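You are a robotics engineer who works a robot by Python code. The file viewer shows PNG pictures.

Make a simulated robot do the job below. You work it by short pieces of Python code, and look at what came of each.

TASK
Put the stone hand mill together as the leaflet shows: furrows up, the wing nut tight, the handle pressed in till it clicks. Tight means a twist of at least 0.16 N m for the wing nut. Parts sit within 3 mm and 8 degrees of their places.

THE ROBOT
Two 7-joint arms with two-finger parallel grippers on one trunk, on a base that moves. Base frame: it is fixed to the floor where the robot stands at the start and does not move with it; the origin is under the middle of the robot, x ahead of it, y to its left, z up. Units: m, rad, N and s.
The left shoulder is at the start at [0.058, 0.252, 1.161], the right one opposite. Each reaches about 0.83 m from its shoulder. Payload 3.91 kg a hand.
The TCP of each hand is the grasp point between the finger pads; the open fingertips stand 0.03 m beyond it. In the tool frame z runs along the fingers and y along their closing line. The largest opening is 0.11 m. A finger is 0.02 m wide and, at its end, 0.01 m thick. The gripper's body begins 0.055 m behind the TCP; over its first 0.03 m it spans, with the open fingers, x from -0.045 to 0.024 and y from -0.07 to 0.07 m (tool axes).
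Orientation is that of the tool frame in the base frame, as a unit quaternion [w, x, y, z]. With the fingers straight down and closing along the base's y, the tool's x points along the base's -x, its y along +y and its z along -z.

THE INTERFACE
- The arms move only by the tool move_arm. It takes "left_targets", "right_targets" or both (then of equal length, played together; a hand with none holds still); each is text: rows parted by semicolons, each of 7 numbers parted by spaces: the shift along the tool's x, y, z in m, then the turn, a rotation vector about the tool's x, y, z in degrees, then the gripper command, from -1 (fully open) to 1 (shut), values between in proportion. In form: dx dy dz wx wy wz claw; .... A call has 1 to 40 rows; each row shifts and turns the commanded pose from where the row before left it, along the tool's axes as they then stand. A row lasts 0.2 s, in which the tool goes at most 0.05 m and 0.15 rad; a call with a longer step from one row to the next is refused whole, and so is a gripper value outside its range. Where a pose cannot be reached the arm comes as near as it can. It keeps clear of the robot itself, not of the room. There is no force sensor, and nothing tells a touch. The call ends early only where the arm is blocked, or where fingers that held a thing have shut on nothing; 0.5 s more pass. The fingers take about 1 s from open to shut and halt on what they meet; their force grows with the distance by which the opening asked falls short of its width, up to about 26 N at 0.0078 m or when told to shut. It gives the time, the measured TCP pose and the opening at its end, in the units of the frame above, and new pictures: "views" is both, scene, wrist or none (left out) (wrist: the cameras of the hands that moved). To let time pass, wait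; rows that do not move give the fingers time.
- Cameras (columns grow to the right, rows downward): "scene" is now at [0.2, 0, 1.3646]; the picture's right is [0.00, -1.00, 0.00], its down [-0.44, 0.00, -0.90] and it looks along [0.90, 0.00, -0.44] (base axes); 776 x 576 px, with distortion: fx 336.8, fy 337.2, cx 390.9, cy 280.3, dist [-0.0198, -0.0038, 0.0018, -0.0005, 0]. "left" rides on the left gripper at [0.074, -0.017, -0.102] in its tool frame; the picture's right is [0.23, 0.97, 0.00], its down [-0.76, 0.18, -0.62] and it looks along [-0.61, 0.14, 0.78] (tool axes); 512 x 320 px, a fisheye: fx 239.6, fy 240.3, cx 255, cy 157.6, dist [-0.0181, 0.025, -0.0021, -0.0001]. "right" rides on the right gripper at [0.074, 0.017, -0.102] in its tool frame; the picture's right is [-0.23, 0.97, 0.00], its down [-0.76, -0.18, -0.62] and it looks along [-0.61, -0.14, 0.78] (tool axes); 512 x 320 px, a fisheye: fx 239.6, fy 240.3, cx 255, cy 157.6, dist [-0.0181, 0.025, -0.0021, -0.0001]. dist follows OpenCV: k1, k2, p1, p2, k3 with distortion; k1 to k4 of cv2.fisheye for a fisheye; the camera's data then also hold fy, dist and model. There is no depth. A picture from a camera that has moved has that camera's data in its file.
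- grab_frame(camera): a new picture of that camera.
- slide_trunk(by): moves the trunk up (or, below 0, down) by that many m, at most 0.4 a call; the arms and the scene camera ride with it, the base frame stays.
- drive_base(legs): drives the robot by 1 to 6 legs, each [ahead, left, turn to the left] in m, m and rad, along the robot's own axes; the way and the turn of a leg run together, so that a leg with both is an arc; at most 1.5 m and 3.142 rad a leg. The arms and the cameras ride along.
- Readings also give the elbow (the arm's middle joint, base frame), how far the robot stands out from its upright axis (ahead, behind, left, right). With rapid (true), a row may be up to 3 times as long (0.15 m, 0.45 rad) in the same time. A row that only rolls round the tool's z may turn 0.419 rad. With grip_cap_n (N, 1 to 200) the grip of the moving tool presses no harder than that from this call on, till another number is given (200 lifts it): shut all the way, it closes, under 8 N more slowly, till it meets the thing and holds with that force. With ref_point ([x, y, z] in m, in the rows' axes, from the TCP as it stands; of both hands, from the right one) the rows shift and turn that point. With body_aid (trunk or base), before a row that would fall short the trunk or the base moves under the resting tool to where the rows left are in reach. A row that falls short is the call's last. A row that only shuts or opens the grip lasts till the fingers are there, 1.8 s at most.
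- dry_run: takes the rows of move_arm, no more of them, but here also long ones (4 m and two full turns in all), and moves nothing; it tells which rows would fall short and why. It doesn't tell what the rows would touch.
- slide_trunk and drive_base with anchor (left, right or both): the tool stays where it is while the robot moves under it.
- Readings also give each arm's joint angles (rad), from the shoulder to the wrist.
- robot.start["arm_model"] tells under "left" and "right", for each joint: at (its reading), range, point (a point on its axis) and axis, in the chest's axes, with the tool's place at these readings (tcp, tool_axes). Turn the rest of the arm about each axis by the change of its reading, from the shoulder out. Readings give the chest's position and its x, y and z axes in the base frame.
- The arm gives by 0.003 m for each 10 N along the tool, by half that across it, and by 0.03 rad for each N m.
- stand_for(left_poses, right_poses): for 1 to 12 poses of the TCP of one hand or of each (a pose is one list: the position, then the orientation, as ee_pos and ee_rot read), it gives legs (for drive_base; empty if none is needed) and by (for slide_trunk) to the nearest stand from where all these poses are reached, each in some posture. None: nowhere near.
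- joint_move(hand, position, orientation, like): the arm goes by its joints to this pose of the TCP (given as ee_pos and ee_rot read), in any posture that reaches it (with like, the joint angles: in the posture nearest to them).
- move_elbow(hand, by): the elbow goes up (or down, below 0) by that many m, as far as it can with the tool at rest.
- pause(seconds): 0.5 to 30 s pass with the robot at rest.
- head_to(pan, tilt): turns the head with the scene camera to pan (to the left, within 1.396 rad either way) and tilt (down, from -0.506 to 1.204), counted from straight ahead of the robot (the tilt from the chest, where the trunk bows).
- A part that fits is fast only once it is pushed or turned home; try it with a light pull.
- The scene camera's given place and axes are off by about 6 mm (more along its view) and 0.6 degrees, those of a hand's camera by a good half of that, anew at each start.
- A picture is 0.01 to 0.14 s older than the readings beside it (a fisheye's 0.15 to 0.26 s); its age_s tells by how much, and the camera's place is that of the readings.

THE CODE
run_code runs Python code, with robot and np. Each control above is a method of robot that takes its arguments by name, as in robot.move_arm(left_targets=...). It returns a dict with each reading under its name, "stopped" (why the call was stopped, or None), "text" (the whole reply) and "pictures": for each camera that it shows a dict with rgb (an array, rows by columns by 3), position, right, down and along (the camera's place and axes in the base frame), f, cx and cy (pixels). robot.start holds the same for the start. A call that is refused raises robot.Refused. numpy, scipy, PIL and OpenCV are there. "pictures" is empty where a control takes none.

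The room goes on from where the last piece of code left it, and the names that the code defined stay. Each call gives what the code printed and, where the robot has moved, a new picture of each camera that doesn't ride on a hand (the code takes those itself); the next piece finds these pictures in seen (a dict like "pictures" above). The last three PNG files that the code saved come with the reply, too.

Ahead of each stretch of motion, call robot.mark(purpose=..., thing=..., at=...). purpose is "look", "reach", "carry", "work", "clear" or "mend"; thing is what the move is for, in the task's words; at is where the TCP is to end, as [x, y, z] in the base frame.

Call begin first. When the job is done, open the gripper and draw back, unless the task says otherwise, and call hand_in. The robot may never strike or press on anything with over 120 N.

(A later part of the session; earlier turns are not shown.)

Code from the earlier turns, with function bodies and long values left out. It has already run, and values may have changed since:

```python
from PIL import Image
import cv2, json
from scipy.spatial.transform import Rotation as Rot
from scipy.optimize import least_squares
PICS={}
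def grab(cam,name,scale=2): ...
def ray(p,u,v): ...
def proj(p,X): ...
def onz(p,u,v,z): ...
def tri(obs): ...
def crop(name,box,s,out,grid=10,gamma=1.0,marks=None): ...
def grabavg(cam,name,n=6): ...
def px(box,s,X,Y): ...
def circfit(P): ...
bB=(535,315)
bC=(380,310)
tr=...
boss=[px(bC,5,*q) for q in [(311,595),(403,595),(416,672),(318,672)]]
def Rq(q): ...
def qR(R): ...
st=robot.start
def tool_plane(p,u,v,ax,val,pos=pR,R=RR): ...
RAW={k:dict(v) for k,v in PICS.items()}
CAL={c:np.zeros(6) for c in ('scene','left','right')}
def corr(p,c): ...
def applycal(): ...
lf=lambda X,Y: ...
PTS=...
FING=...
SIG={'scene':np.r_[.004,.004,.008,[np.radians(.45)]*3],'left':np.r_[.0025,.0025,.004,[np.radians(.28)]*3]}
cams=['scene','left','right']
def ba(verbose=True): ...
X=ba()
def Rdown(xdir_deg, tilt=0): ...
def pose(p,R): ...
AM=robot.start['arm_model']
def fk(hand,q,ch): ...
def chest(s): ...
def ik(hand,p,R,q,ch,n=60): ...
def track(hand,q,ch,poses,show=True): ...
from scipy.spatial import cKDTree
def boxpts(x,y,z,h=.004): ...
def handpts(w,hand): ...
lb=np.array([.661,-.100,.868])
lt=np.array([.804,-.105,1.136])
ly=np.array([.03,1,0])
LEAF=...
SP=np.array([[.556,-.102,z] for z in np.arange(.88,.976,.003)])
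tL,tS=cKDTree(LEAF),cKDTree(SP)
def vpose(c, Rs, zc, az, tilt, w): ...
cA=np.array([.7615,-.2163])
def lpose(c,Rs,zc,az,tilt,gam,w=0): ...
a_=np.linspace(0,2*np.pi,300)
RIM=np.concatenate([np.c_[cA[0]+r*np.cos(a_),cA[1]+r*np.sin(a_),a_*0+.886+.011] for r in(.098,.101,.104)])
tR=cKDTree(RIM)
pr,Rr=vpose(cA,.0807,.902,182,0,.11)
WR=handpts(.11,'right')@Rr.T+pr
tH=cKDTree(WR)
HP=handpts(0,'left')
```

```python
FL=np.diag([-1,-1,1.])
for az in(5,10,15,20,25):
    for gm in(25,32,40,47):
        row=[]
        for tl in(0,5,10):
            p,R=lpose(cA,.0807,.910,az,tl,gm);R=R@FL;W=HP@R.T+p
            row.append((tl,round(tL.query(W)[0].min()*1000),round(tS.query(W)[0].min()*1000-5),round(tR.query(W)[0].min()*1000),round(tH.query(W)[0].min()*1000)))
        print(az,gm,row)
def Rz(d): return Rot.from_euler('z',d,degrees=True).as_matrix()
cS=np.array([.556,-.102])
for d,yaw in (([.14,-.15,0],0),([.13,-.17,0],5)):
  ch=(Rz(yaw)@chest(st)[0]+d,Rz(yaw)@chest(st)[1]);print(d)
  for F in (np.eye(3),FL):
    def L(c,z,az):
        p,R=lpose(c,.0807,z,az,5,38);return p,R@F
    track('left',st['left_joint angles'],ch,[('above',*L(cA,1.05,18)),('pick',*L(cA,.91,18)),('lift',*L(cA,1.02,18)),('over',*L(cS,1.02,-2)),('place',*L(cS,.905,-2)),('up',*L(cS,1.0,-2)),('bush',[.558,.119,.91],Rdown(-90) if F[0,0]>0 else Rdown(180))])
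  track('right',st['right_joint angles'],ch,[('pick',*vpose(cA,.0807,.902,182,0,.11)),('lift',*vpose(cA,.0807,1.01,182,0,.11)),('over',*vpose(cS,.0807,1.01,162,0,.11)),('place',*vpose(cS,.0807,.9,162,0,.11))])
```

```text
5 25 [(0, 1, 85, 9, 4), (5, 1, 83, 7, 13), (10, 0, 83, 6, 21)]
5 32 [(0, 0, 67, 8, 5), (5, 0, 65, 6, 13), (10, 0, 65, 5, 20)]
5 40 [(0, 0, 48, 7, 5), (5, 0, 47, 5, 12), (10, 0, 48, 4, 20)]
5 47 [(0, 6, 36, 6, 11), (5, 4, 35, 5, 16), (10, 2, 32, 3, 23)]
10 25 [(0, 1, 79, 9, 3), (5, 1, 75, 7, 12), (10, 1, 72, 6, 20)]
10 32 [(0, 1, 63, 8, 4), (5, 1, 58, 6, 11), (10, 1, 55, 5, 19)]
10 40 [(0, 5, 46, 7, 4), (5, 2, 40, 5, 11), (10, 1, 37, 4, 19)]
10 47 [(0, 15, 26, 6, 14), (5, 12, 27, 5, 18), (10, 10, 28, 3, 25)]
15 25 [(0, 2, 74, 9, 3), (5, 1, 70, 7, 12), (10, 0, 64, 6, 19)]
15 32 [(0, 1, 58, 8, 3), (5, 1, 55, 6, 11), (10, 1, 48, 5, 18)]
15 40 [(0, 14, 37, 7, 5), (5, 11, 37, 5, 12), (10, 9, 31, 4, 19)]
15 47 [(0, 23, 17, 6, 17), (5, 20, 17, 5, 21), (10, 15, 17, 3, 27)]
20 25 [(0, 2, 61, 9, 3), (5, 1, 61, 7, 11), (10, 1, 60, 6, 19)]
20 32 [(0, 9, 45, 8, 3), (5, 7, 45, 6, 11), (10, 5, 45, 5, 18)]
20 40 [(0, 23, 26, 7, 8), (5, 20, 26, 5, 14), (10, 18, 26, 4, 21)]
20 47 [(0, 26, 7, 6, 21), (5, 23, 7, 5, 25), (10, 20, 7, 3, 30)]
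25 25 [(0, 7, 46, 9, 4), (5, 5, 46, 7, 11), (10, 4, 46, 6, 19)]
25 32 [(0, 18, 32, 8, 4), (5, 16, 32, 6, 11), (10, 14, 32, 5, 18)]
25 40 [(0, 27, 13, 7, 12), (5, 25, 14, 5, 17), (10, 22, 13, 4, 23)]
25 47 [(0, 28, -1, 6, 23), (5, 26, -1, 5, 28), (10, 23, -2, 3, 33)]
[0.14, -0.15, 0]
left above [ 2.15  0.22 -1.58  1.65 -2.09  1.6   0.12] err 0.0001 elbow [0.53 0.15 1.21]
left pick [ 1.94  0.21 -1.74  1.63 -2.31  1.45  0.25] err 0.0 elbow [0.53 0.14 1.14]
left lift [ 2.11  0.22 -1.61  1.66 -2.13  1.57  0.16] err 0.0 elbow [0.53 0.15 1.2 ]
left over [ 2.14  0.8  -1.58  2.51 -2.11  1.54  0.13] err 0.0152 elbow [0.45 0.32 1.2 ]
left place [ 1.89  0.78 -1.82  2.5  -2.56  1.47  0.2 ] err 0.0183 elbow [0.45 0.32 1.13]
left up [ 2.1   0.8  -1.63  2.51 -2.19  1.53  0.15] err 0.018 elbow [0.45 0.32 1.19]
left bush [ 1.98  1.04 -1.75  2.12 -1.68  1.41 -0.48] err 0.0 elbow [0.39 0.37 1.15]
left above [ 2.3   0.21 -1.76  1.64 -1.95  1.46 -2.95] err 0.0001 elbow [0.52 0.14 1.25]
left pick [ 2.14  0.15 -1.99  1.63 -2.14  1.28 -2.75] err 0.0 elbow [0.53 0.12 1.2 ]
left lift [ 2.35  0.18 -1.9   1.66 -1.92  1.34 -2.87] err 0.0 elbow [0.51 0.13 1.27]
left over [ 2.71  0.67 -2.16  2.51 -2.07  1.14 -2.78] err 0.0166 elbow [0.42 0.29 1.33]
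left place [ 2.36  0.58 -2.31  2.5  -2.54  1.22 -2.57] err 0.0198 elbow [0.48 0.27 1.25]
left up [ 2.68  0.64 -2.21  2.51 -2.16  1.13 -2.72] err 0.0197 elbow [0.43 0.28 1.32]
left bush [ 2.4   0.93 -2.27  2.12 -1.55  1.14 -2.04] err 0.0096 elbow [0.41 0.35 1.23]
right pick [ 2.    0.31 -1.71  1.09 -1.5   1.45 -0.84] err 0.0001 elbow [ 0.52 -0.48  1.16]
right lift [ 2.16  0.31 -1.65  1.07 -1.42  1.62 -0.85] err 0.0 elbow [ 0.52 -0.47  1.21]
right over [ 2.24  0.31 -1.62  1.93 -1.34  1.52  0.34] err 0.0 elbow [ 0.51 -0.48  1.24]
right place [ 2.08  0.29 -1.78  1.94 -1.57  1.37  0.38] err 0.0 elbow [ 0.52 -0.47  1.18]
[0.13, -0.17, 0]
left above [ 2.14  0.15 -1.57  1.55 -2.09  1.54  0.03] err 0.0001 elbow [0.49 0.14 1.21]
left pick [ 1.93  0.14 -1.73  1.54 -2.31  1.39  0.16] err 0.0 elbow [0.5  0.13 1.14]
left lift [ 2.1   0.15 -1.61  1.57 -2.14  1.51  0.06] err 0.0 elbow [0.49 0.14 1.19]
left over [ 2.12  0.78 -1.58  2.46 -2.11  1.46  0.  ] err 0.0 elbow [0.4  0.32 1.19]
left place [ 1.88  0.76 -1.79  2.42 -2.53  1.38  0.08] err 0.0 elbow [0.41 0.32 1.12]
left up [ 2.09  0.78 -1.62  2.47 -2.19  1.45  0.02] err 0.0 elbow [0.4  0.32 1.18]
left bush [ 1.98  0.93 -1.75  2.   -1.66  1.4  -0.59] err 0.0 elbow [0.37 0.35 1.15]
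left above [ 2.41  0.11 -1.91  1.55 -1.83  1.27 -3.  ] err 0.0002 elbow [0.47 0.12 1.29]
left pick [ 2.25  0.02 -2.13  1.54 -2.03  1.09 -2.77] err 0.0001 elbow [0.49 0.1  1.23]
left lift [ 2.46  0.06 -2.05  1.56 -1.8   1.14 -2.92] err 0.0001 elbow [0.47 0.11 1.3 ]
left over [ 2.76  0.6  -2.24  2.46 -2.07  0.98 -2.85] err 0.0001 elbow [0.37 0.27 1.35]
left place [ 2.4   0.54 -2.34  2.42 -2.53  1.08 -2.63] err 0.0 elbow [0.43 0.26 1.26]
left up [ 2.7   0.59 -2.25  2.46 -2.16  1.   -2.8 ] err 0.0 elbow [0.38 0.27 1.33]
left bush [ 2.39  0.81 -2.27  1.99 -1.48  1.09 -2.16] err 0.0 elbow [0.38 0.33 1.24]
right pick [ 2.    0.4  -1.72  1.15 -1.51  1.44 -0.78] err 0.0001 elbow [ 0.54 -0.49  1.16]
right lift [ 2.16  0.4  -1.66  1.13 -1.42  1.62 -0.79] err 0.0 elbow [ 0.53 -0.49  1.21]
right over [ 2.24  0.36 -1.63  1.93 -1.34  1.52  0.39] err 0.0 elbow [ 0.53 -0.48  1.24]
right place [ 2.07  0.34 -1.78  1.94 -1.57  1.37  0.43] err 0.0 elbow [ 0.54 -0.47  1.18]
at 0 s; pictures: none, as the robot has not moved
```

```python
robot.mark(purpose='reach',thing='bed stone (furrowed stone)',at=[.547,-.304,1.21])
st=robot.drive_base(legs=[[.122,-.178,.087]]);print(st['text'])
robot.mark(purpose='look',thing='parts of the stone hand mill',at=[float(v) for v in st['right_ee_pos']])
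st=robot.head_to(pan=-0.05,tilt=.93);print(st['text'])
STATE={}
def snap(cam,name,n=4):
    grabavg(cam,name,n);RAW[name]=dict(PICS[name]);PICS[name]=corr(RAW[name],CAL[cam]);STATE[name]={k:v for k,v in st.items() if k!='pictures'}
def show(name,out,s=2,gamma=1):
    a=(255*(PICS[name]['rgb']/255.)**gamma).astype(np.uint8);im=Image.fromarray(a);im.resize((int(im.width*s),int(im.height*s)),Image.LANCZOS).save(out)
snap('scene','s1');snap('right','r1');snap('left','l1')
show('r1','a.png');show('l1','b.png')
```

```text
time: 2.5
left_ee_pos: [0.38, -0.0097, 1.2079]
left_ee_rot: [-0.001, -0.042, 0.999, 0.0]
left_gripper_width: 0.1099
left_joint angles: [2.234, 0.522, -0.892, 2.239, -0.855, 2.011, -1.185]
left_elbow: [0.4371, 0.2535, 1.2478]
right_ee_pos: [0.5378, -0.3109, 1.2119]
right_ee_rot: [0.0, -0.043, 0.999, 0.0]
right_gripper_width: 0.1102
right_joint angles: [2.318, 0.67, -1.192, 1.899, -1.107, 2.011, -1.758]
right_elbow: [0.4858, -0.5795, 1.2591]
trunk travel left (down, up): [-0.422, 0.092]
robot x, y, heading: [0.1277, -0.1717, 0.085]
stands out: [0.441, 0.281, 0.473, 0.51]
chest position: [0.1682, -0.1681, 1.1695]
chest axes: [[0.9072, 0.0773, -0.4135], [-0.0848, 0.9964, 0.0003], [0.412, 0.0348, 0.9105]]
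head pan, tilt: [0.0, 0.459]
time: 3.5
left_ee_pos: [0.38, -0.0095, 1.2079]
left_ee_rot: [0.0, -0.043, 0.999, 0.0]
left_gripper_width: 0.1099
left_joint angles: [2.234, 0.522, -0.892, 2.239, -0.855, 2.011, -1.185]
left_elbow: [0.4371, 0.2535, 1.2478]
right_ee_pos: [0.5378, -0.3107, 1.212]
right_ee_rot: [0.0, -0.043, 0.999, 0.0]
right_gripper_width: 0.1102
right_joint angles: [2.318, 0.67, -1.192, 1.899, -1.107, 2.011, -1.758]
right_elbow: [0.4858, -0.5795, 1.2591]
trunk travel left (down, up): [-0.422, 0.092]
robot x, y, heading: [0.1279, -0.1718, 0.085]
stands out: [0.441, 0.281, 0.474, 0.509]
chest position: [0.1682, -0.1679, 1.1695]
chest axes: [[0.9073, 0.0773, -0.4134], [-0.0849, 0.9964, 0.0], [0.4119, 0.0351, 0.9106]]
head pan, tilt: [-0.003, 0.487]
cut short: leg 1
at 4 s; pictures: scene, a.png, b.png
```

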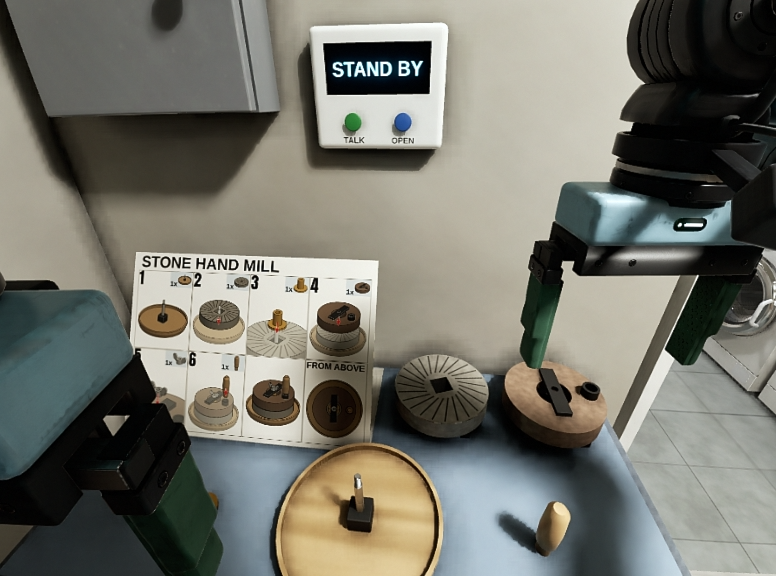

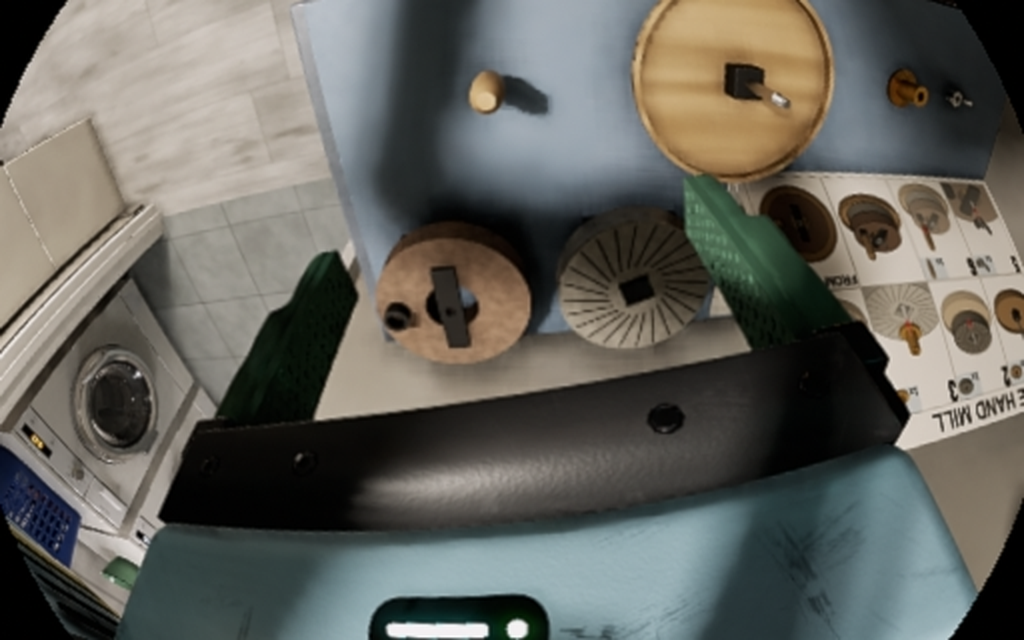

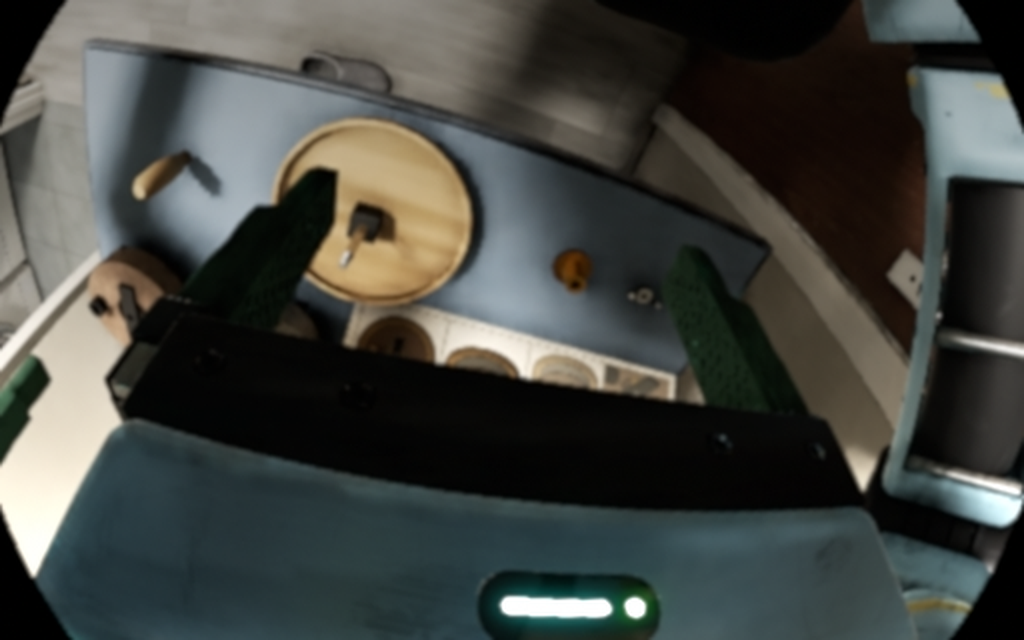

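```python
print(st['stopped'])
def ortho(p,X,e1,e2,half,res):
    g=np.arange(-half,half+res/2,res);U,V=np.meshgrid(g,g)
    uv=proj(p,X+U.reshape(-1,1)*e1+V.reshape(-1,1)*e2).reshape(len(g),len(g),2).astype(np.float32)
    return cv2.remap(p['rgb'],uv[...,0],uv[...,1],cv2.INTER_CUBIC)
EX,EY=np.array([0,-1.,0]),np.array([-1.,0,0])   # top view: up = +x, left = +y
def sheet(items,out,half=.03,res=.0002,gamma=.7,cols=4,tick=.005):
    ims=[]
    for n,X in items:
        a=ortho(PICS[n],np.array(X),EX,EY,half,res);a=(255*(a/255.)**gamma).astype(np.uint8).copy();c=a.shape[0]//2
        for k in range(-int(half/tick),int(half/tick)+1):
            o=int(round(c+k*tick/res));cv2.circle(a,(o,c),1,(0,255,0),-1);cv2.circle(a,(c,o),1,(0,255,0),-1)
        cv2.putText(a,n,(3,14),0,.5,(255,255,0),1);ims.append(a)
    while len(ims)%cols: ims.append(ims[0]*0)
    Image.fromarray(np.vstack([np.hstack(ims[i:i+cols]) for i in range(0,len(ims),cols)])).save(out)
def tiles(items,out,half=16,s=10,gamma=.7,cols=4):
    ims=[];cs=[]
    for n,X in items:
        u,v=proj(PICS[n],X)[0];cs.append((n,round(u,1),round(v,1)))
        M=np.array([[1/s,0,u-half],[0,1/s,v-half]])
        a=cv2.warpAffine(PICS[n]['rgb'],M,(2*half*s,2*half*s),flags=cv2.INTER_CUBIC|cv2.WARP_INVERSE_MAP);a=(255*(a/255.)**gamma).astype(np.uint8).copy()
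        cv2.drawMarker(a,(half*s,half*s),(0,255,0),0,8,1);cv2.putText(a,'%s %.1f %.1f'%(n,u,v),(3,14),0,.5,(255,255,0),1);ims.append(a)
    while len(ims)%cols: ims.append(ims[0]*0)
    Image.fromarray(np.vstack([np.hstack(ims[i:i+cols]) for i in range(0,len(ims),cols)])).save(out)
    def get(i,Xp,Yp): 
        n,u,v=cs[i];return (n,float(u+(Xp-(i%cols)*2*half*s)/s-half),float(v+(Yp-(i//cols)*2*half*s)/s-half))
    return get
g1=tiles([(n,X[k]) for k in('spin','handle') for n in('s1','r1','l1')]+[(n,X[k]) for k in('bush','nut') for n in('r1','l1')]+[(n,np.array([.7556,-.4066,.925])) for n in('s1','r1')],'a.png')
sheet([(n,[.7615,-.2163,.92]) for n in('s0','s1','r1')],'b.png',half=.1,res=.0004,cols=3,tick=.01)
```

```text
None
at 4 s; pictures: a.png, b.png
```

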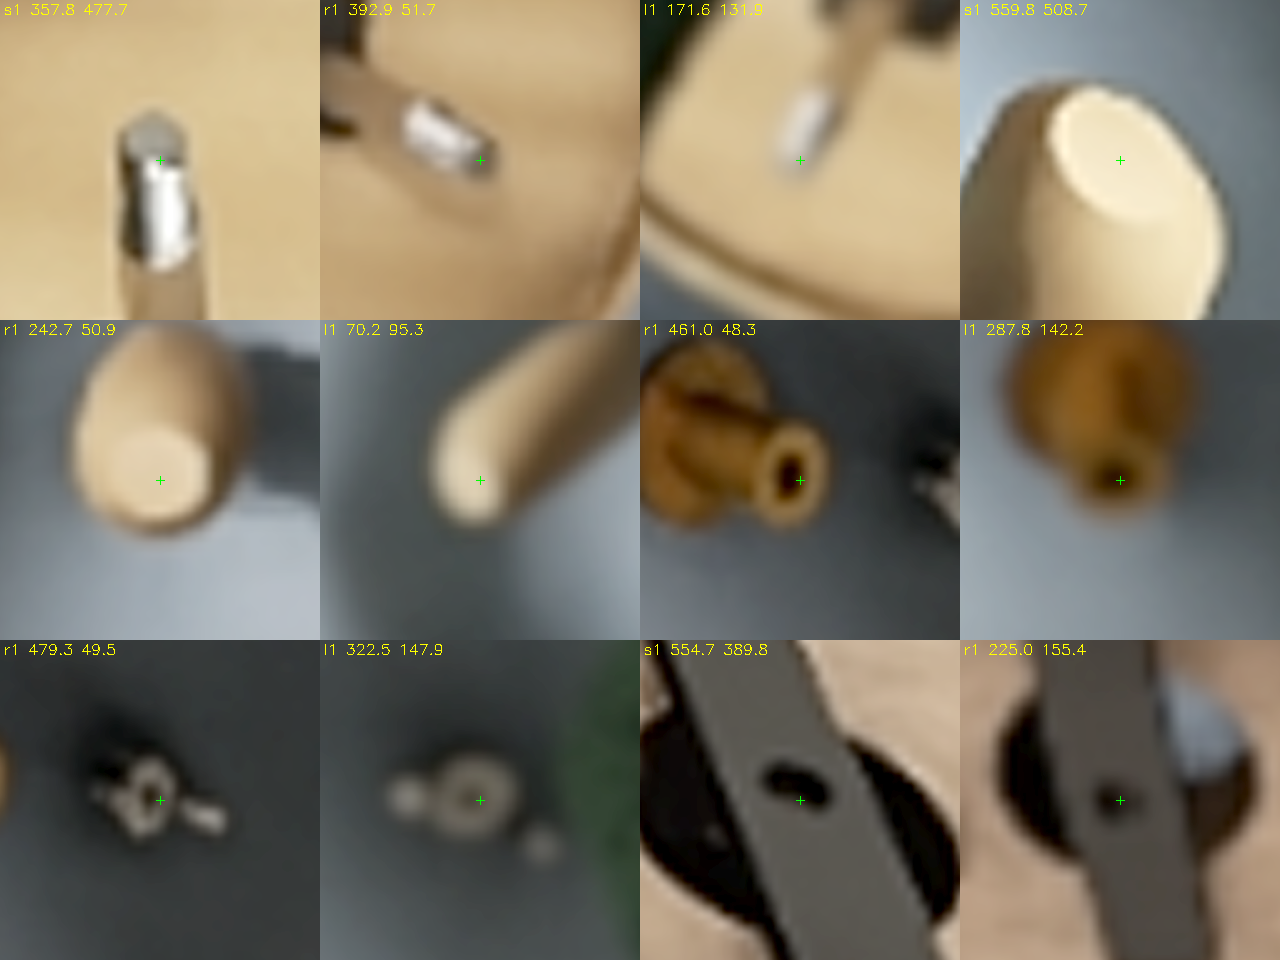

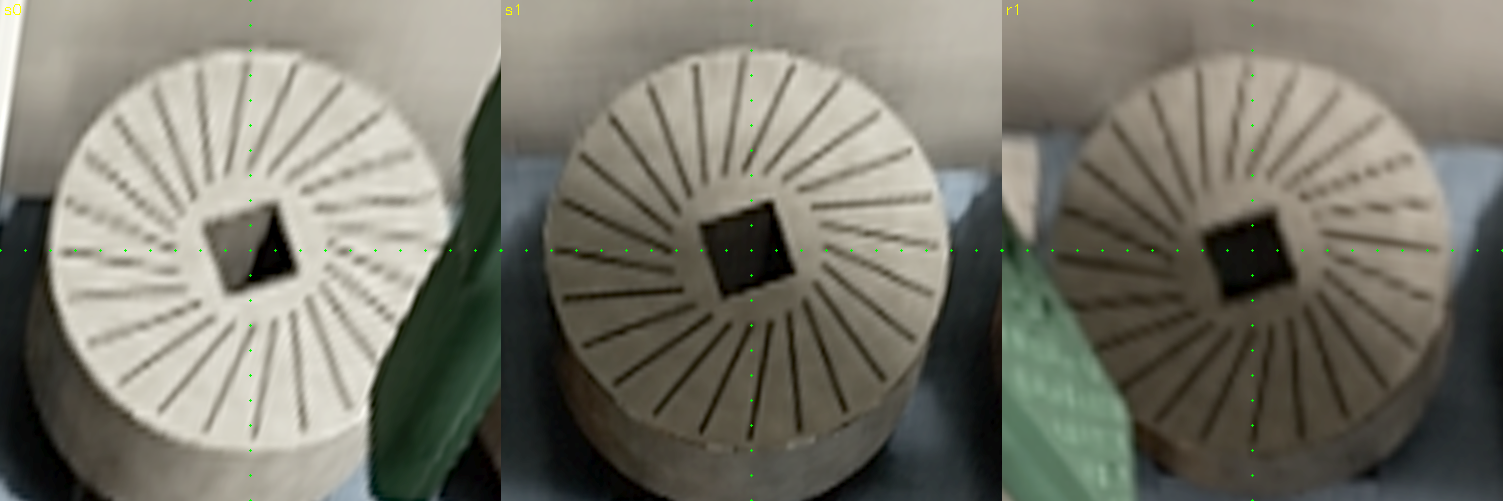

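```python
PTS['spin']+=[g1(0,153,138),g1(1,478,157),g1(2,795,162)]
PTS['handle']=[('s0',609.5,417),g1(3,1115,153),g1(4,158,473),('r0',191,144.5)]
PTS['bush']+=[g1(6,790,475),g1(7,1114,477)]
PTS['nut']+=[g1(8,149,796),g1(9,471,797)]
PTS['barhole']=[('s0',*px(bB,13,604,388)),g1(10,797,786),g1(11,1113,801)]
for k in('barR','barL','holeN','bossNL','bossNR'):PTS.pop(k)
def gray(a,s1=1.5,s2=8):
    g=np.log(a.astype(np.float32).mean(2)+15);return cv2.GaussianBlur(g,(0,0),s1)-cv2.GaussianBlur(g,(0,0),s2)
def match(ref,n,Xp,e1,e2,half=.018,srch=.006,res=.0005,s1=1.5):
    A=gray(ortho(PICS[ref],Xp,e1,e2,half+srch,res),s1);B=gray(ortho(PICS[n],Xp,e1,e2,half+srch,res),s1);m=int(round(srch/res))
    c=cv2.matchTemplate(B,A[m:-m,m:-m],cv2.TM_CCOEFF_NORMED);j,i=np.unravel_index(c.argmax(),c.shape)
    if min(i,j)==0 or max(i,j)==2*m or A[m:-m,m:-m].std()<.02:return 0,None
    hx=c[j,i-1]-2*c[j,i]+c[j,i+1];hy=c[j-1,i]-2*c[j,i]+c[j+1,i];hxy=(c[j+1,i+1]+c[j-1,i-1]-c[j+1,i-1]-c[j-1,i+1])/4
    H=np.array([[hx,hxy],[hxy,hy]])
    if np.linalg.eigvalsh(H).max()>-.008:return 0,None
    d=-np.linalg.solve(H,[(c[j,i+1]-c[j,i-1])/2,(c[j+1,i]-c[j-1,i])/2])
    return c[j,i],proj(PICS[n],Xp+(i+d[0]-m)*res*e1+(j+d[1]-m)*res*e2)[0]
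PATCH={}
def addpatch(key,ref,Xp,e1,e2,pics,thr=.8,**kw):
    obs=[(ref,*proj(PICS[ref],Xp)[0])]
    for n in pics:
        s,uv=match(ref,n,Xp,e1,e2,**kw)
        if s>thr:obs.append((n,*uv))
    if len(obs)>=3:PTS[key]=obs;PATCH[key]=(ref,e1,e2,kw)
e2=-(lt-lb)/np.linalg.norm(lt-lb);e1=-ly/np.linalg.norm(ly)
for i,s in enumerate([.15,.3,.43,.62,.75,.9]):
    for j,t in enumerate(np.arange(.04,.41,.05)):
        addpatch('lf%d_%d'%(i,j),'s0',lb+(lt-lb)*s+ly*t,e1,e2,['s1','r0','r1'])
for i,(r_,a) in enumerate([(0,0)]+[(.062,a) for a in range(0,360,60)]):
    addpatch('A%d'%i,'s1',np.r_[cA+r_*np.array([np.cos(np.radians(a)),np.sin(np.radians(a))]),.92],EX,EY,['s0','r0','r1'],thr=.7,half=.022)
for i,d in enumerate([(.042,0),(-.042,0)]):
    addpatch('B%d'%i,'s1',np.array([.7556+d[0],-.4066,.925]),EX,EY,['s0','r1'],thr=.7)
print(len(PTS),{k:len(v) for k,v in PTS.items()})
from scipy.sparse import lil_matrix
ODO=np.zeros(3);PN={}
def place(k,c,odo,pn):
    p=corr(RAW[k],c+pn)
    if k in('s0','r0','l0'):
        R=Rot.from_rotvec([0,0,odo[2]]).as_matrix()
        p['position']=R@p['position']+[odo[0],odo[1],0]
        for a in('right','down','along'):p[a]=R@p[a]
    return p
PSIG=np.r_[[.0004]*3,[.001]*3]
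def ba(showk=()):
    global ODO
    names=list(PTS);pics=sorted({o[0] for n in names for o in PTS[n]}|{f[0] for f in FING})
    byp={k:([i for i,n in enumerate(names) for o in PTS[n] if o[0]==k],np.array([o[1:] for n in names for o in PTS[n] if o[0]==k]).reshape(-1,2)) for k in pics}
    n0=24+6*len(pics)
    x0=np.r_[np.concatenate([CAL[c] for c in cams]),0,0,0,ODO,np.concatenate([PN.get(k,np.zeros(6)) for k in pics]),np.concatenate([tri(PTS[n])[0] for n in names])]
    def f(x):
        C={c:x[6*i:6*i+6] for i,c in enumerate(cams)};g=x[18:21];odo=x[21:24];pn=x[24:n0].reshape(-1,6);XX=x[n0:].reshape(-1,3)
        r=[C[c]/SIG[c] for c in cams]+[g/[.0007,.0005,.001],odo/[.002,.002,.002],(pn/PSIG).ravel()]
        Q={n:corr(RAW[n],C[RAW[n]['cam']]) for n in {f[0] for f in FING}}
        for F_ in FING:
            n,p,R,sx,sy,uv=F_[:6];hw=F_[6] if len(F_)>6 else .055
            r.append((proj(Q[n],p+R@[sx*(.01+g[0]),sy*(hw+g[1]),.03+g[2]])[0]-uv)/.8)
        for j,k in enumerate(pics):
            if len(byp[k][0]):r.append(((proj(place(k,C[RAW[k]['cam']],odo,pn[j]),XX[byp[k][0]])-byp[k][1])/.3).ravel())
        return np.concatenate(r)
    s=least_squares(f,x0,loss='soft_l1',f_scale=2,x_scale=.001,max_nfev=15)
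    sd=np.sqrt(np.diag(np.linalg.pinv(s.jac.T@s.jac)))
    for i,c in enumerate(cams): CAL[c]=s.x[6*i:6*i+6];print(c,(CAL[c][:3]*1000).round(1),np.degrees(CAL[c][3:]).round(2),'sd',(sd[6*i:6*i+3]*1000).round(1))
    ODO=s.x[21:24];print('g',s.x[18:21],'odo',ODO,'rms',np.sqrt(np.mean(s.fun**2)))
    for j,k in enumerate(pics):PN[k]=s.x[24+6*j:30+6*j]
    for k in RAW:PICS[k]=place(k,CAL[RAW[k]['cam']],ODO,PN.get(k,np.zeros(6)))
    out={}
    for i,n in enumerate(names):
        Xp=s.x[n0+3*i:n0+3+3*i];out[n]=Xp;e=[float(np.linalg.norm(proj(PICS[k],Xp)[0]-[u,v]).round(1)) for k,u,v in PTS[n]]
        if not n.startswith('lf') or max(e)>1:print(n,Xp,(sd[n0+3*i:n0+3+3*i]*1000).round(1),e)
    return out
X=ba()
```

```text
35 {'spin': 5, 'handle': 4, 'batten': 2, 'bush': 5, 'nut': 5, 'lfBL': 2, 'lfTL': 2, 'lf1': 2, 'lf5': 2, 'lf8': 2, 'lf8h': 2, 'barhole': 3, 'lf0_0': 3, 'lf0_6': 3, 'lf1_2': 3, 'lf1_3': 3, 'lf1_6': 4, 'lf1_7': 3, 'lf2_2': 3, 'lf2_4': 3, 'lf3_2': 3, 'lf3_4': 3, 'lf3_5': 3, 'lf3_6': 3, 'lf3_7': 3, 'lf4_2': 3, 'lf5_3': 3, 'lf5_4': 3, 'lf5_6': 3, 'lf5_7': 3, 'A0': 3, 'A1': 3, 'A3': 3, 'A6': 3, 'B1': 3}
scene [ 3.1  3.  -0.8] [-0.39  0.66  0.59] sd [1.3 1.3 1.4]
left [1.3 4.1 4.2] [-0.08  0.13 -0.14] sd [0.7 0.8 1.3]
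right [-1.4  1.6  5.4] [-0.11 -0.09 -0.03] sd [0.6 0.8 1.3]
g [-0.0004  0.0004 -0.    ] odo [0.     0.     0.0002] rms 0.45295304345736764
spin [ 0.5564 -0.1022  0.9749] [1.2 1.  2.1] [0.2, 0.7, 0.8, 0.2, 0.1]
handle [ 0.5438 -0.3314  0.9577] [1.2 0.9 2.1] [0.1, 0.2, 0.2, 0.3]
batten [ 0.6992 -0.2622  0.8664] [4.5 2.1 5. ] [0.1, 0.2]
bush [0.5594 0.1202 0.9023] [1.7 2.  2.9] [0.2, 0.1, 0.0, 0.1, 0.1]
nut [0.5622 0.2106 0.8792] [2.  2.6 3.3] [0.2, 0.2, 0.2, 0.1, 0.1]
barhole [ 0.7549 -0.4062  0.9281] [2.9 1.8 3.3] [0.2, 0.1, 0.4]
A0 [ 0.7578 -0.2161  0.9227] [2.5 1.1 2.9] [0.1, 0.3, 0.2]
A1 [ 0.8197 -0.2164  0.9225] [2.9 1.2 3.1] [0.0, 0.1, 0.1]
A3 [ 0.7279 -0.163   0.9215] [2.2 1.1 2.7] [0.0, 0.1, 0.0]
A6 [ 0.7892 -0.2699  0.9223] [2.8 1.2 3. ] [0.0, 0.0, 0.0]
B1 [ 0.7118 -0.4063  0.9266] [2.4 1.6 3.1] [0.1, 0.1, 0.1]
at 4 s; pictures: none, as the robot has not moved
```

```python
crop('s1',(265,430,455,576),7,'a.png',gamma=.7)
crop('s1',(365,340,625,460),5,'b.png',gamma=.55)
crop('r1',(305,0,425,100),10,'c.png',gamma=.6)
```

```text
at 4 s; pictures: a.png, b.png, c.png
```

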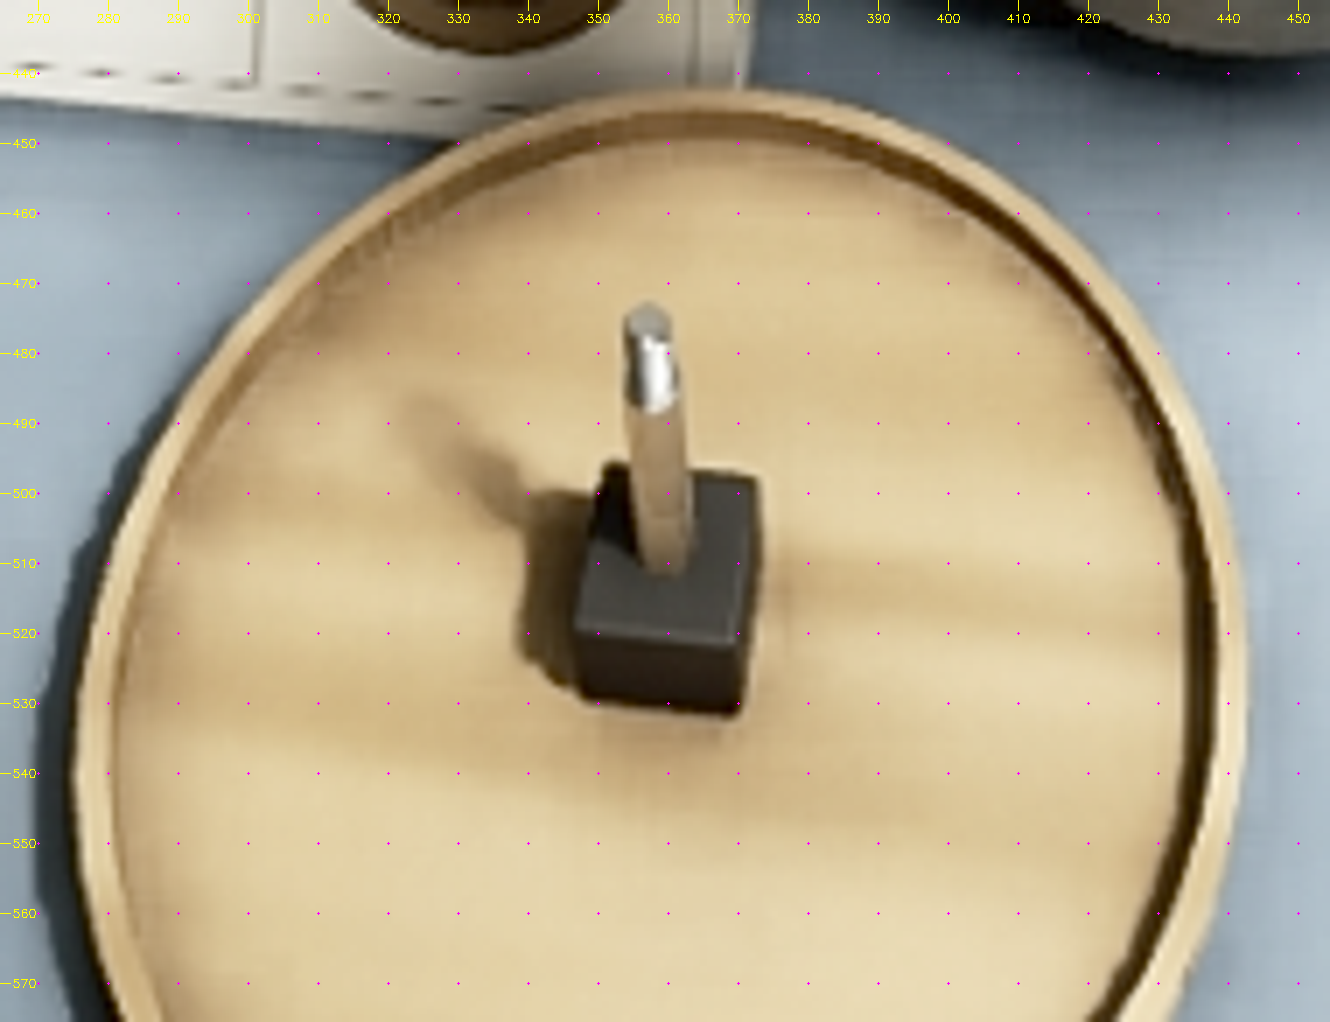

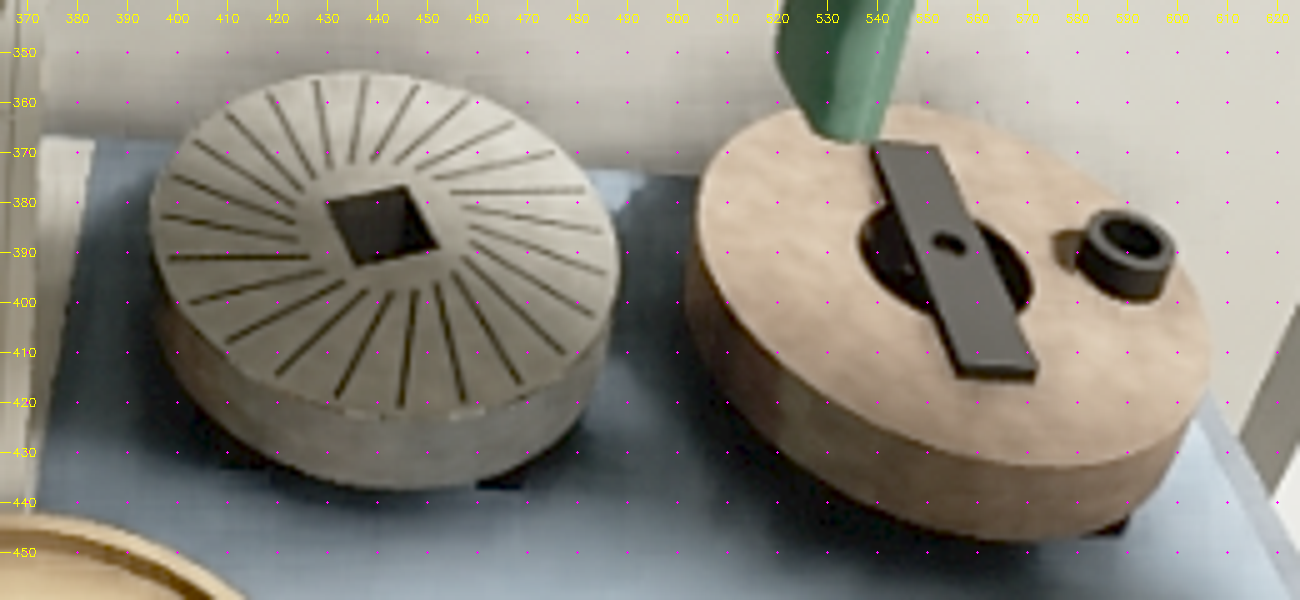

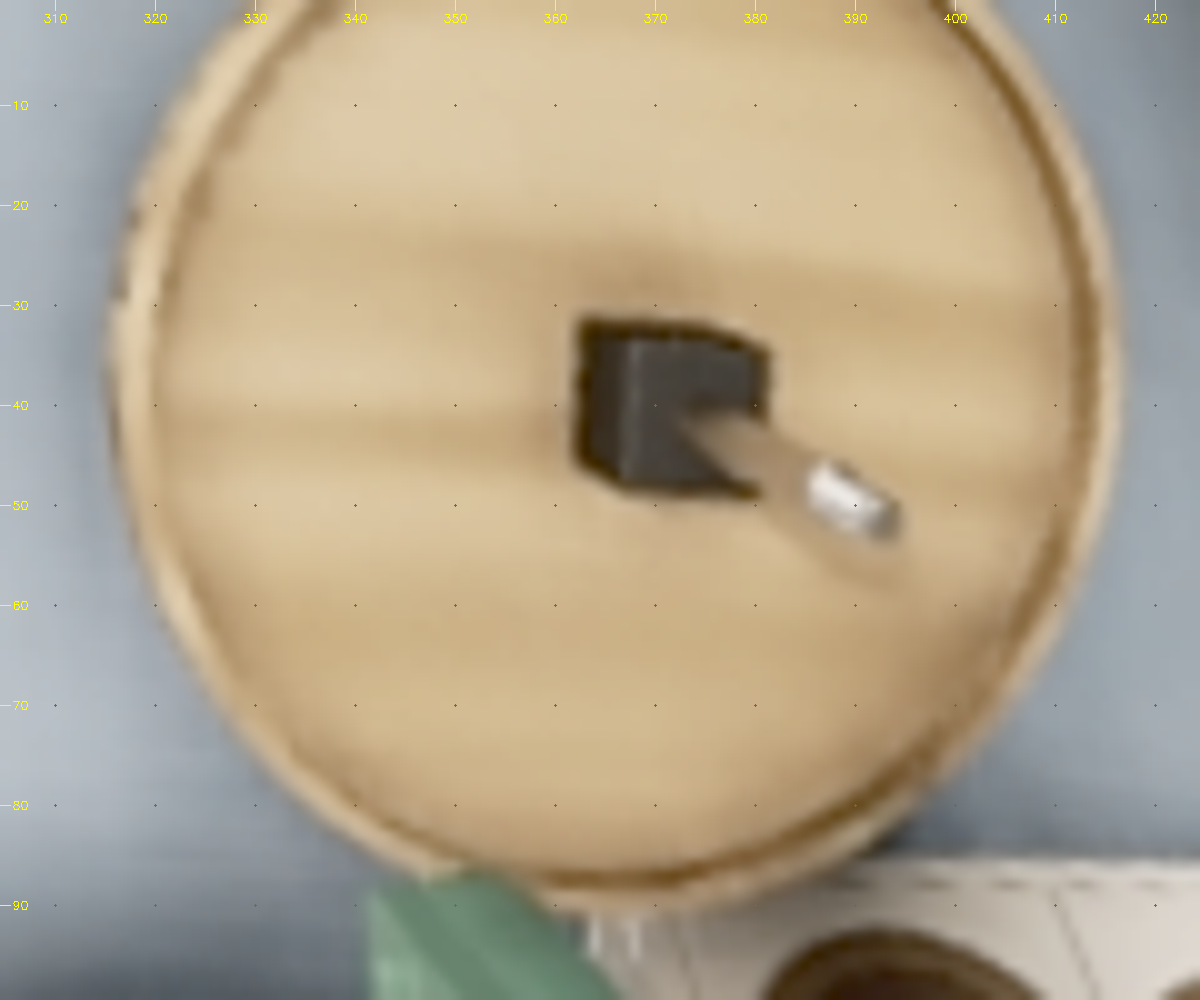

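```python
S1=PICS['s1'];S=PICS['s0'];R1=PICS['r1'];cS=X['spin'][:2]
def zfor(p,pts,c,z0=.89):
    s=least_squares(lambda x:[np.linalg.norm(onz(p,*q,x[0])[:2]-c)-x[1] for q in pts],[z0,.1]);return s.x,np.std(s.fun)
f7=lambda L:[px((265,430),7,*q) for q in L];f5=lambda L:[px((365,340),5,*q) for q in L];f10=lambda L:[px((305,0),10,*q) for q in L]
print('rim outer',zfor(S1,f7([(73,770),(110,580),(200,385),(330,225),(500,125),(720,88),(950,140),(1130,320),(1230,540),(1248,700),(1200,940),(100,940)]),cS),zfor(S,tr,cS))
print('rim inner',zfor(S1,f7([(112,770),(140,580),(720,110),(950,170),(1100,335),(1200,540),(1217,700),(1165,930),(130,930)]),cS))
print('floor edge',[ (onz(S1,*q,z)[:2]-cS).tolist() and round(float(np.linalg.norm(onz(S1,*q,z)[:2]-cS)),4) for z in (.875,.88,.885) for q in f7([(720,138),(950,195),(1183,700),(500,178)])])
print('tray bottom',[round(float(np.linalg.norm(onz(S,*px(bC,5,430,1045),z)[:2]-cS)),4) for z in(.86,.865,.87)])
def quad(p,pts,z):
    H=np.array([onz(p,*q,z) for q in pts]);e=np.roll(H,-1,0)-H;print(H.mean(0),np.linalg.norm(e,axis=1),np.degrees(np.arctan2(e[:,1],e[:,0])))
for z in(.905,.91):
    quad(S1,f7([(602,460),(762,475),(740,648),(572,630)]),z);quad(R1,f10([(628,333),(773,347),(762,500),(617,492)]),z);quad(S,boss,z)
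print('boss foot',[onz(S1,*f7([(660,710)])[0],z) for z in(.875,.88,.885)])
tA=f5([(150,220),(200,128),(350,71),(500,100),(600,200),(620,265),(560,370),(400,417),(250,378),(170,290)])
print(circfit([onz(S1,*q,.922) for q in tA]));cA=circfit([onz(S1,*q,.922) for q in tA])[0]
print('A bottom',zfor(S1,f5([(200,410),(300,472),(410,490),(500,475),(570,425)]),cA))
quad(S1,f5([(325,201),(407,184),(441,249),(356,268)]),.922)
tB=f5([(696,215),(740,130),(900,104),(1050,160),(1180,275),(1210,350),(1170,435),(1040,466),(880,425),(750,325)])
cB,rB,_=circfit([onz(S1,*q,.922) for q in tB]);print(cB,rB)
print('B bottom',zfor(S1,f5([(760,440),(880,510),(1020,542),(1120,520),(1165,480)]),cB))
print('wall line',onz(S1,*f5([(130,141)])[0],.865),onz(S1,*f5([(660,173)])[0],.865),'plate',onz(S1,*f5([(95,141)])[0],.867),onz(S1,*f5([(40,490)])[0],.867))
LP=np.array([X[k] for k in X if k.startswith('lf')]);c_=LP.mean(0);nL=np.linalg.svd(LP-c_)[2][2];print(c_,nL)
for uv in[(379,261),(371.5,440)]:
    o,d=ray(S1,*uv);print(o+d*((c_-o)@nL)/(d@nL))
```

```text
rim outer (array([0.893 , 0.1045]), np.float64(0.0010140452084383828)) (array([0.8933, 0.1035]), np.float64(0.0013178918872358376))
rim inner (array([0.8913, 0.099 ]), np.float64(0.0012948116404786225))
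floor edge [0.1045, 0.105, 0.094, 0.1055, 0.101, 0.102, 0.0937, 0.1021, 0.0975, 0.0991, 0.0935, 0.0987]
tray bottom [0.0954, 0.0979, 0.1005]
[ 0.5577 -0.1019  0.905 ] [0.0301 0.0296 0.0299 0.0294] [-91.4058 178.8871  88.2297  -0.6405]
[ 0.5564 -0.1011  0.905 ] [0.0296 0.0291 0.0302 0.0297] [ 86.067   -1.916  -92.8387 176.8917]
[ 0.5592 -0.1027  0.905 ] [0.0297 0.0283 0.0302 0.0283] [-91.2836 176.91    88.7045  -4.0796]
[ 0.5551 -0.1026  0.91  ] [0.0298 0.0292 0.0296 0.029 ] [-91.4058 178.8871  88.2297  -0.6405]
[ 0.5553 -0.1036  0.91  ] [0.0292 0.0288 0.0298 0.0293] [ 86.067   -1.916  -92.8387 176.8917]
[ 0.5552 -0.1016  0.91  ] [0.0294 0.028  0.0299 0.028 ] [-91.2836 176.91    88.7045  -4.0796]
boss foot [array([ 0.5455, -0.1006,  0.875 ]), array([ 0.5433, -0.1012,  0.88  ]), array([ 0.541 , -0.1018,  0.885 ])]
(array([ 0.7594, -0.215 ]), np.float64(0.08020454510521087), np.float64(0.0011964612290316459))
A bottom (array([0.8882, 0.0805]), np.float64(0.0005329657828541041))
[ 0.7589 -0.215   0.922 ] [0.0313 0.0316 0.0312 0.0318] [ -71.1442 -162.9057  109.1959   17.2458]
[ 0.7527 -0.4038] 0.07982784618691433
B bottom (array([0.8886, 0.0814]), np.float64(0.0006663060443722499))
wall line [ 0.8561 -0.1203  0.865 ] [ 0.8507 -0.3376  0.865 ] plate [ 0.8531 -0.1059  0.867 ] [ 0.688  -0.1017  0.867 ]
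[0.7411 0.1561 1.002 ] [-0.8662  0.0255  0.499 ]
[ 0.8084 -0.1062  1.1322]
[ 0.6679 -0.1031  0.8882]
at 4 s; pictures: none, as the robot has not moved
```

```python
from scipy.spatial.transform import Slerp
from scipy.interpolate import PchipInterpolator
def meas(h,s=None):
    s=s or st;return np.array(s[h+'_ee_pos']),Rq(s[h+'_ee_rot'])
CMD={h:[*meas(h),-1.] for h in('left','right')}
def claw(w): return float(np.clip(1-2*w/.11,-1,1))
def path(h,wps,n,ease=True):
    P=[CMD[h][0]]+[np.array(w[0],float) for w in wps];Rs=[CMD[h][1]]+[w[1] for w in wps];G=[CMD[h][2]]+[w[2] for w in wps]
    d=[max(np.linalg.norm(P[i+1]-P[i]),Rot.from_matrix(Rs[i].T@Rs[i+1]).magnitude()/3,1e-4) for i in range(len(wps))]
    T=np.r_[0,np.cumsum(d)]/sum(d);T[-1]=1
    v=np.ones(n)
    if ease and n>=4:
        k=min(3,n//3+0);ramp=np.arange(1,k+1)/(k+1);v[:k]=ramp;v[-k:]=ramp[::-1]
    t=np.clip(np.cumsum(v)/v.sum(),0,1)
    return list(zip(PchipInterpolator(T,np.array(P))(t),Slerp(T,Rot.from_matrix(Rs))(t).as_matrix(),np.interp(t,T,G)))
def torows(h,seq):
    p,R=CMD[h][:2];rows=[]
    for p2,R2,g in seq:
        rows.append(np.r_[R.T@(p2-p),np.degrees(Rot.from_matrix(R.T@R2).as_rotvec()),g]);p,R=p2,R2
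    return np.array(rows)
def txt(rows): return '; '.join(' '.join('%.6f'%v for v in r) for r in rows)
def plan(left=None,right=None,v=.045,w=.14,nmin=1):
    W={h:x for h,x in(('left',left),('right',right)) if x}
    for n in range(nmin,41):
        seq={h:path(h,x,n) for h,x in W.items()};rows={h:torows(h,s) for h,s in seq.items()}
        if all(np.linalg.norm(r[:,:3],axis=1).max()<=v+1e-9 and np.radians(np.linalg.norm(r[:,3:6],axis=1).max())<=w+1e-9 for r in rows.values()):return seq
    raise Exception('too long')
def dry(seq): print(robot.dry_run(**{h+'_targets':txt(torows(h,s)) for h,s in seq.items()})['text'])
def report():
    for h in('left','right'):
        p,R=meas(h);print(h,p,'err mm',((p-CMD[h][0])*1000).round(1),'deg',np.degrees(Rot.from_matrix(R@CMD[h][1].T).as_rotvec()).round(2),'w',st[h+'_gripper_width'],'q',st[h+'_joint angles'])
    print('t',st['time'],'chest',st['chest position'],'stopped',st['stopped'],[l for l in st['text'].split('\n') if l.split(':')[0] not in robot.start])
def run(seq,**kw):
    global st
    st=robot.move_arm(**{h+'_targets':txt(torows(h,s)) for h,s in seq.items()},**kw)
    for h,s in seq.items():CMD[h]=[np.array(s[-1][0]),np.array(s[-1][1]),float(s[-1][2])]
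    report()
lb=np.array([.656,-.103,.867]);lt=np.array([.8084,-.1062,1.1322])
LEAF=np.array([lb+(lt-lb)*s+ly*t+np.array([.866,0,-.5])*k for s in np.linspace(0,1,100) for t in np.arange(0,.42,.003) for k in (0,.004)]);tL=cKDTree(LEAF)
cA=np.array([.759,-.2152]);RA=.080
def outv(az): a=np.radians(az);return np.array([-np.sin(a),np.cos(a),0])
UP=np.array([0,0,1.])
pr,Rr=vpose(cA,RA,.909,182,12,.11);WR=handpts(.11,'right')@Rr.T+pr;tH=cKDTree(WR)
for az,tl,gm in[(20,10,40),(22,10,40),(22,12,38),(24,12,36),(22,15,40),(20,10,43)]:
    p,R=lpose(cA,RA,.9115,az,tl,gm);W=HP@R.T+p
    print(az,tl,gm,round(tL.query(W)[0].min()*1000),round(tL.query(W+.006*outv(az))[0].min()*1000),round(tS.query(W)[0].min()*1000-5),round(tH.query(W)[0].min()*1000))
pl,Rl=lpose(cA,RA,.9115,22,10,40)
seq=plan(left=[(pl+[-.10,.03,.18],Slerp([0,1],Rot.from_matrix([CMD['left'][1],Rl]))(.75).as_matrix(),1),(pl+.005*outv(22)+[-.012,-.004,.045],Rl,1)],
         right=[(pr+[-.05,-.04,.17],Slerp([0,1],Rot.from_matrix([CMD['right'][1],Rr]))(.75).as_matrix(),-1),(pr+.010*outv(182)+[0,0,.045],Rr,-1)])
def check(seq):
    for i in range(len(list(seq.values())[0])):
        W={}
        for h in('left','right'):
            p,R,g=seq[h][i] if h in seq else CMD[h];W[h]=handpts((1-g)*.055,h)@R.T+p
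        print(i,*[(h[0],round(tL.query(W[h])[0].min()*1000),round(tS.query(W[h])[0].min()*1000-5),float(W[h][:,0].max().round(3)),float(W[h][:,2].min().round(3))) for h in seq],round(cKDTree(W['left']).query(W['right'])[0].min()*1000))
check(seq);dry(seq)
```

```text
20 10 40 15 10 16 33
22 10 40 17 11 17 33
22 12 38 15 9 16 31
24 12 36 16 11 21 27
22 15 40 13 8 9 40
20 10 43 16 10 12 40
0 ('l', 376, 253, 0.436, 1.177) ('r', 287, 249, 0.593, 1.182) 195
1 ('l', 365, 246, 0.447, 1.175) ('r', 280, 250, 0.602, 1.181) 192
2 ('l', 349, 237, 0.464, 1.172) ('r', 268, 251, 0.617, 1.178) 187
3 ('l', 327, 224, 0.486, 1.166) ('r', 253, 251, 0.638, 1.174) 177
4 ('l', 305, 213, 0.506, 1.159) ('r', 239, 252, 0.661, 1.167) 165
5 ('l', 283, 201, 0.526, 1.151) ('r', 226, 254, 0.682, 1.159) 154
6 ('l', 261, 189, 0.545, 1.142) ('r', 214, 256, 0.702, 1.149) 145
7 ('l', 239, 174, 0.563, 1.133) ('r', 205, 260, 0.721, 1.139) 138
8 ('l', 217, 154, 0.58, 1.123) ('r', 194, 265, 0.739, 1.126) 132
9 ('l', 195, 136, 0.596, 1.112) ('r', 186, 271, 0.755, 1.113) 120
10 ('l', 172, 124, 0.612, 1.101) ('r', 182, 277, 0.769, 1.099) 103
11 ('l', 149, 118, 0.626, 1.09) ('r', 181, 277, 0.783, 1.084) 89
12 ('l', 124, 118, 0.64, 1.076) ('r', 166, 270, 0.795, 1.068) 77
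13 ('l', 92, 109, 0.662, 1.049) ('r', 141, 256, 0.806, 1.042) 66
14 ('l', 54, 69, 0.686, 1.011) ('r', 118, 241, 0.816, 1.008) 56
15 ('l', 26, 42, 0.704, 0.98) ('r', 106, 231, 0.825, 0.979) 52
16 ('l', 13, 34, 0.716, 0.958) ('r', 103, 228, 0.831, 0.959) 48
17 ('l', 14, 32, 0.722, 0.947) ('r', 103, 226, 0.834, 0.95) 47
every row is in reach
at 4 s; pictures: scene
```

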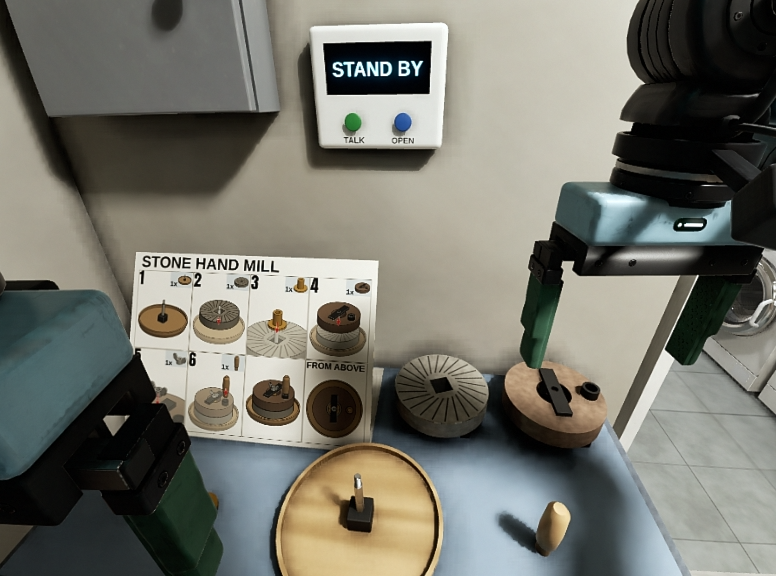

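```python
seq=plan(left=[(pl+[-.045,-.003,.10],Rl,1)],right=[(pr+[-.015,-.025,.10],Rr,-1)])
robot.mark(purpose='reach',thing='bed stone (furrowed stone)',at=[float(v) for v in pr])
run(seq)
st=robot.head_to(pan=-0.05,tilt=.93);print(st['head pan, tilt'],st['text'][-60:])
snap('scene','s2');snap('right','r2');snap('left','l2')
show('r2','a.png',gamma=.8);show('l2','b.png',gamma=.8);show('s2','c.png',gamma=.7)
```

```text
left [ 0.6606 -0.1358  1.0332] err mm [-1.2  1.   0.4] deg [-0.01 -0.35 -0.1 ] w 0.0 q [2.11, 0.211, -1.641, 1.817, -2.196, 1.557, 0.295]
right [ 0.7454 -0.314   1.0355] err mm [-1.2  0.3 -0.8] deg [ 0.1  -0.12 -0.06] w 0.1102 q [2.18, 0.586, -1.691, 1.297, -1.267, 1.449, -0.824]
t 7.5 chest [0.1684, -0.1678, 1.169] stopped None ["left joints allow a turn about the tool's z of: [3.491, -3.316]", "right joints allow a turn about the tool's z of: [4.014, -2.094]"]
[-0.051, 0.932] ], [0.4129, 0.0352, 0.9101]]
head pan, tilt: [-0.051, 0.932]
at 9 s; pictures: scene, a.png, b.png, c.png
```

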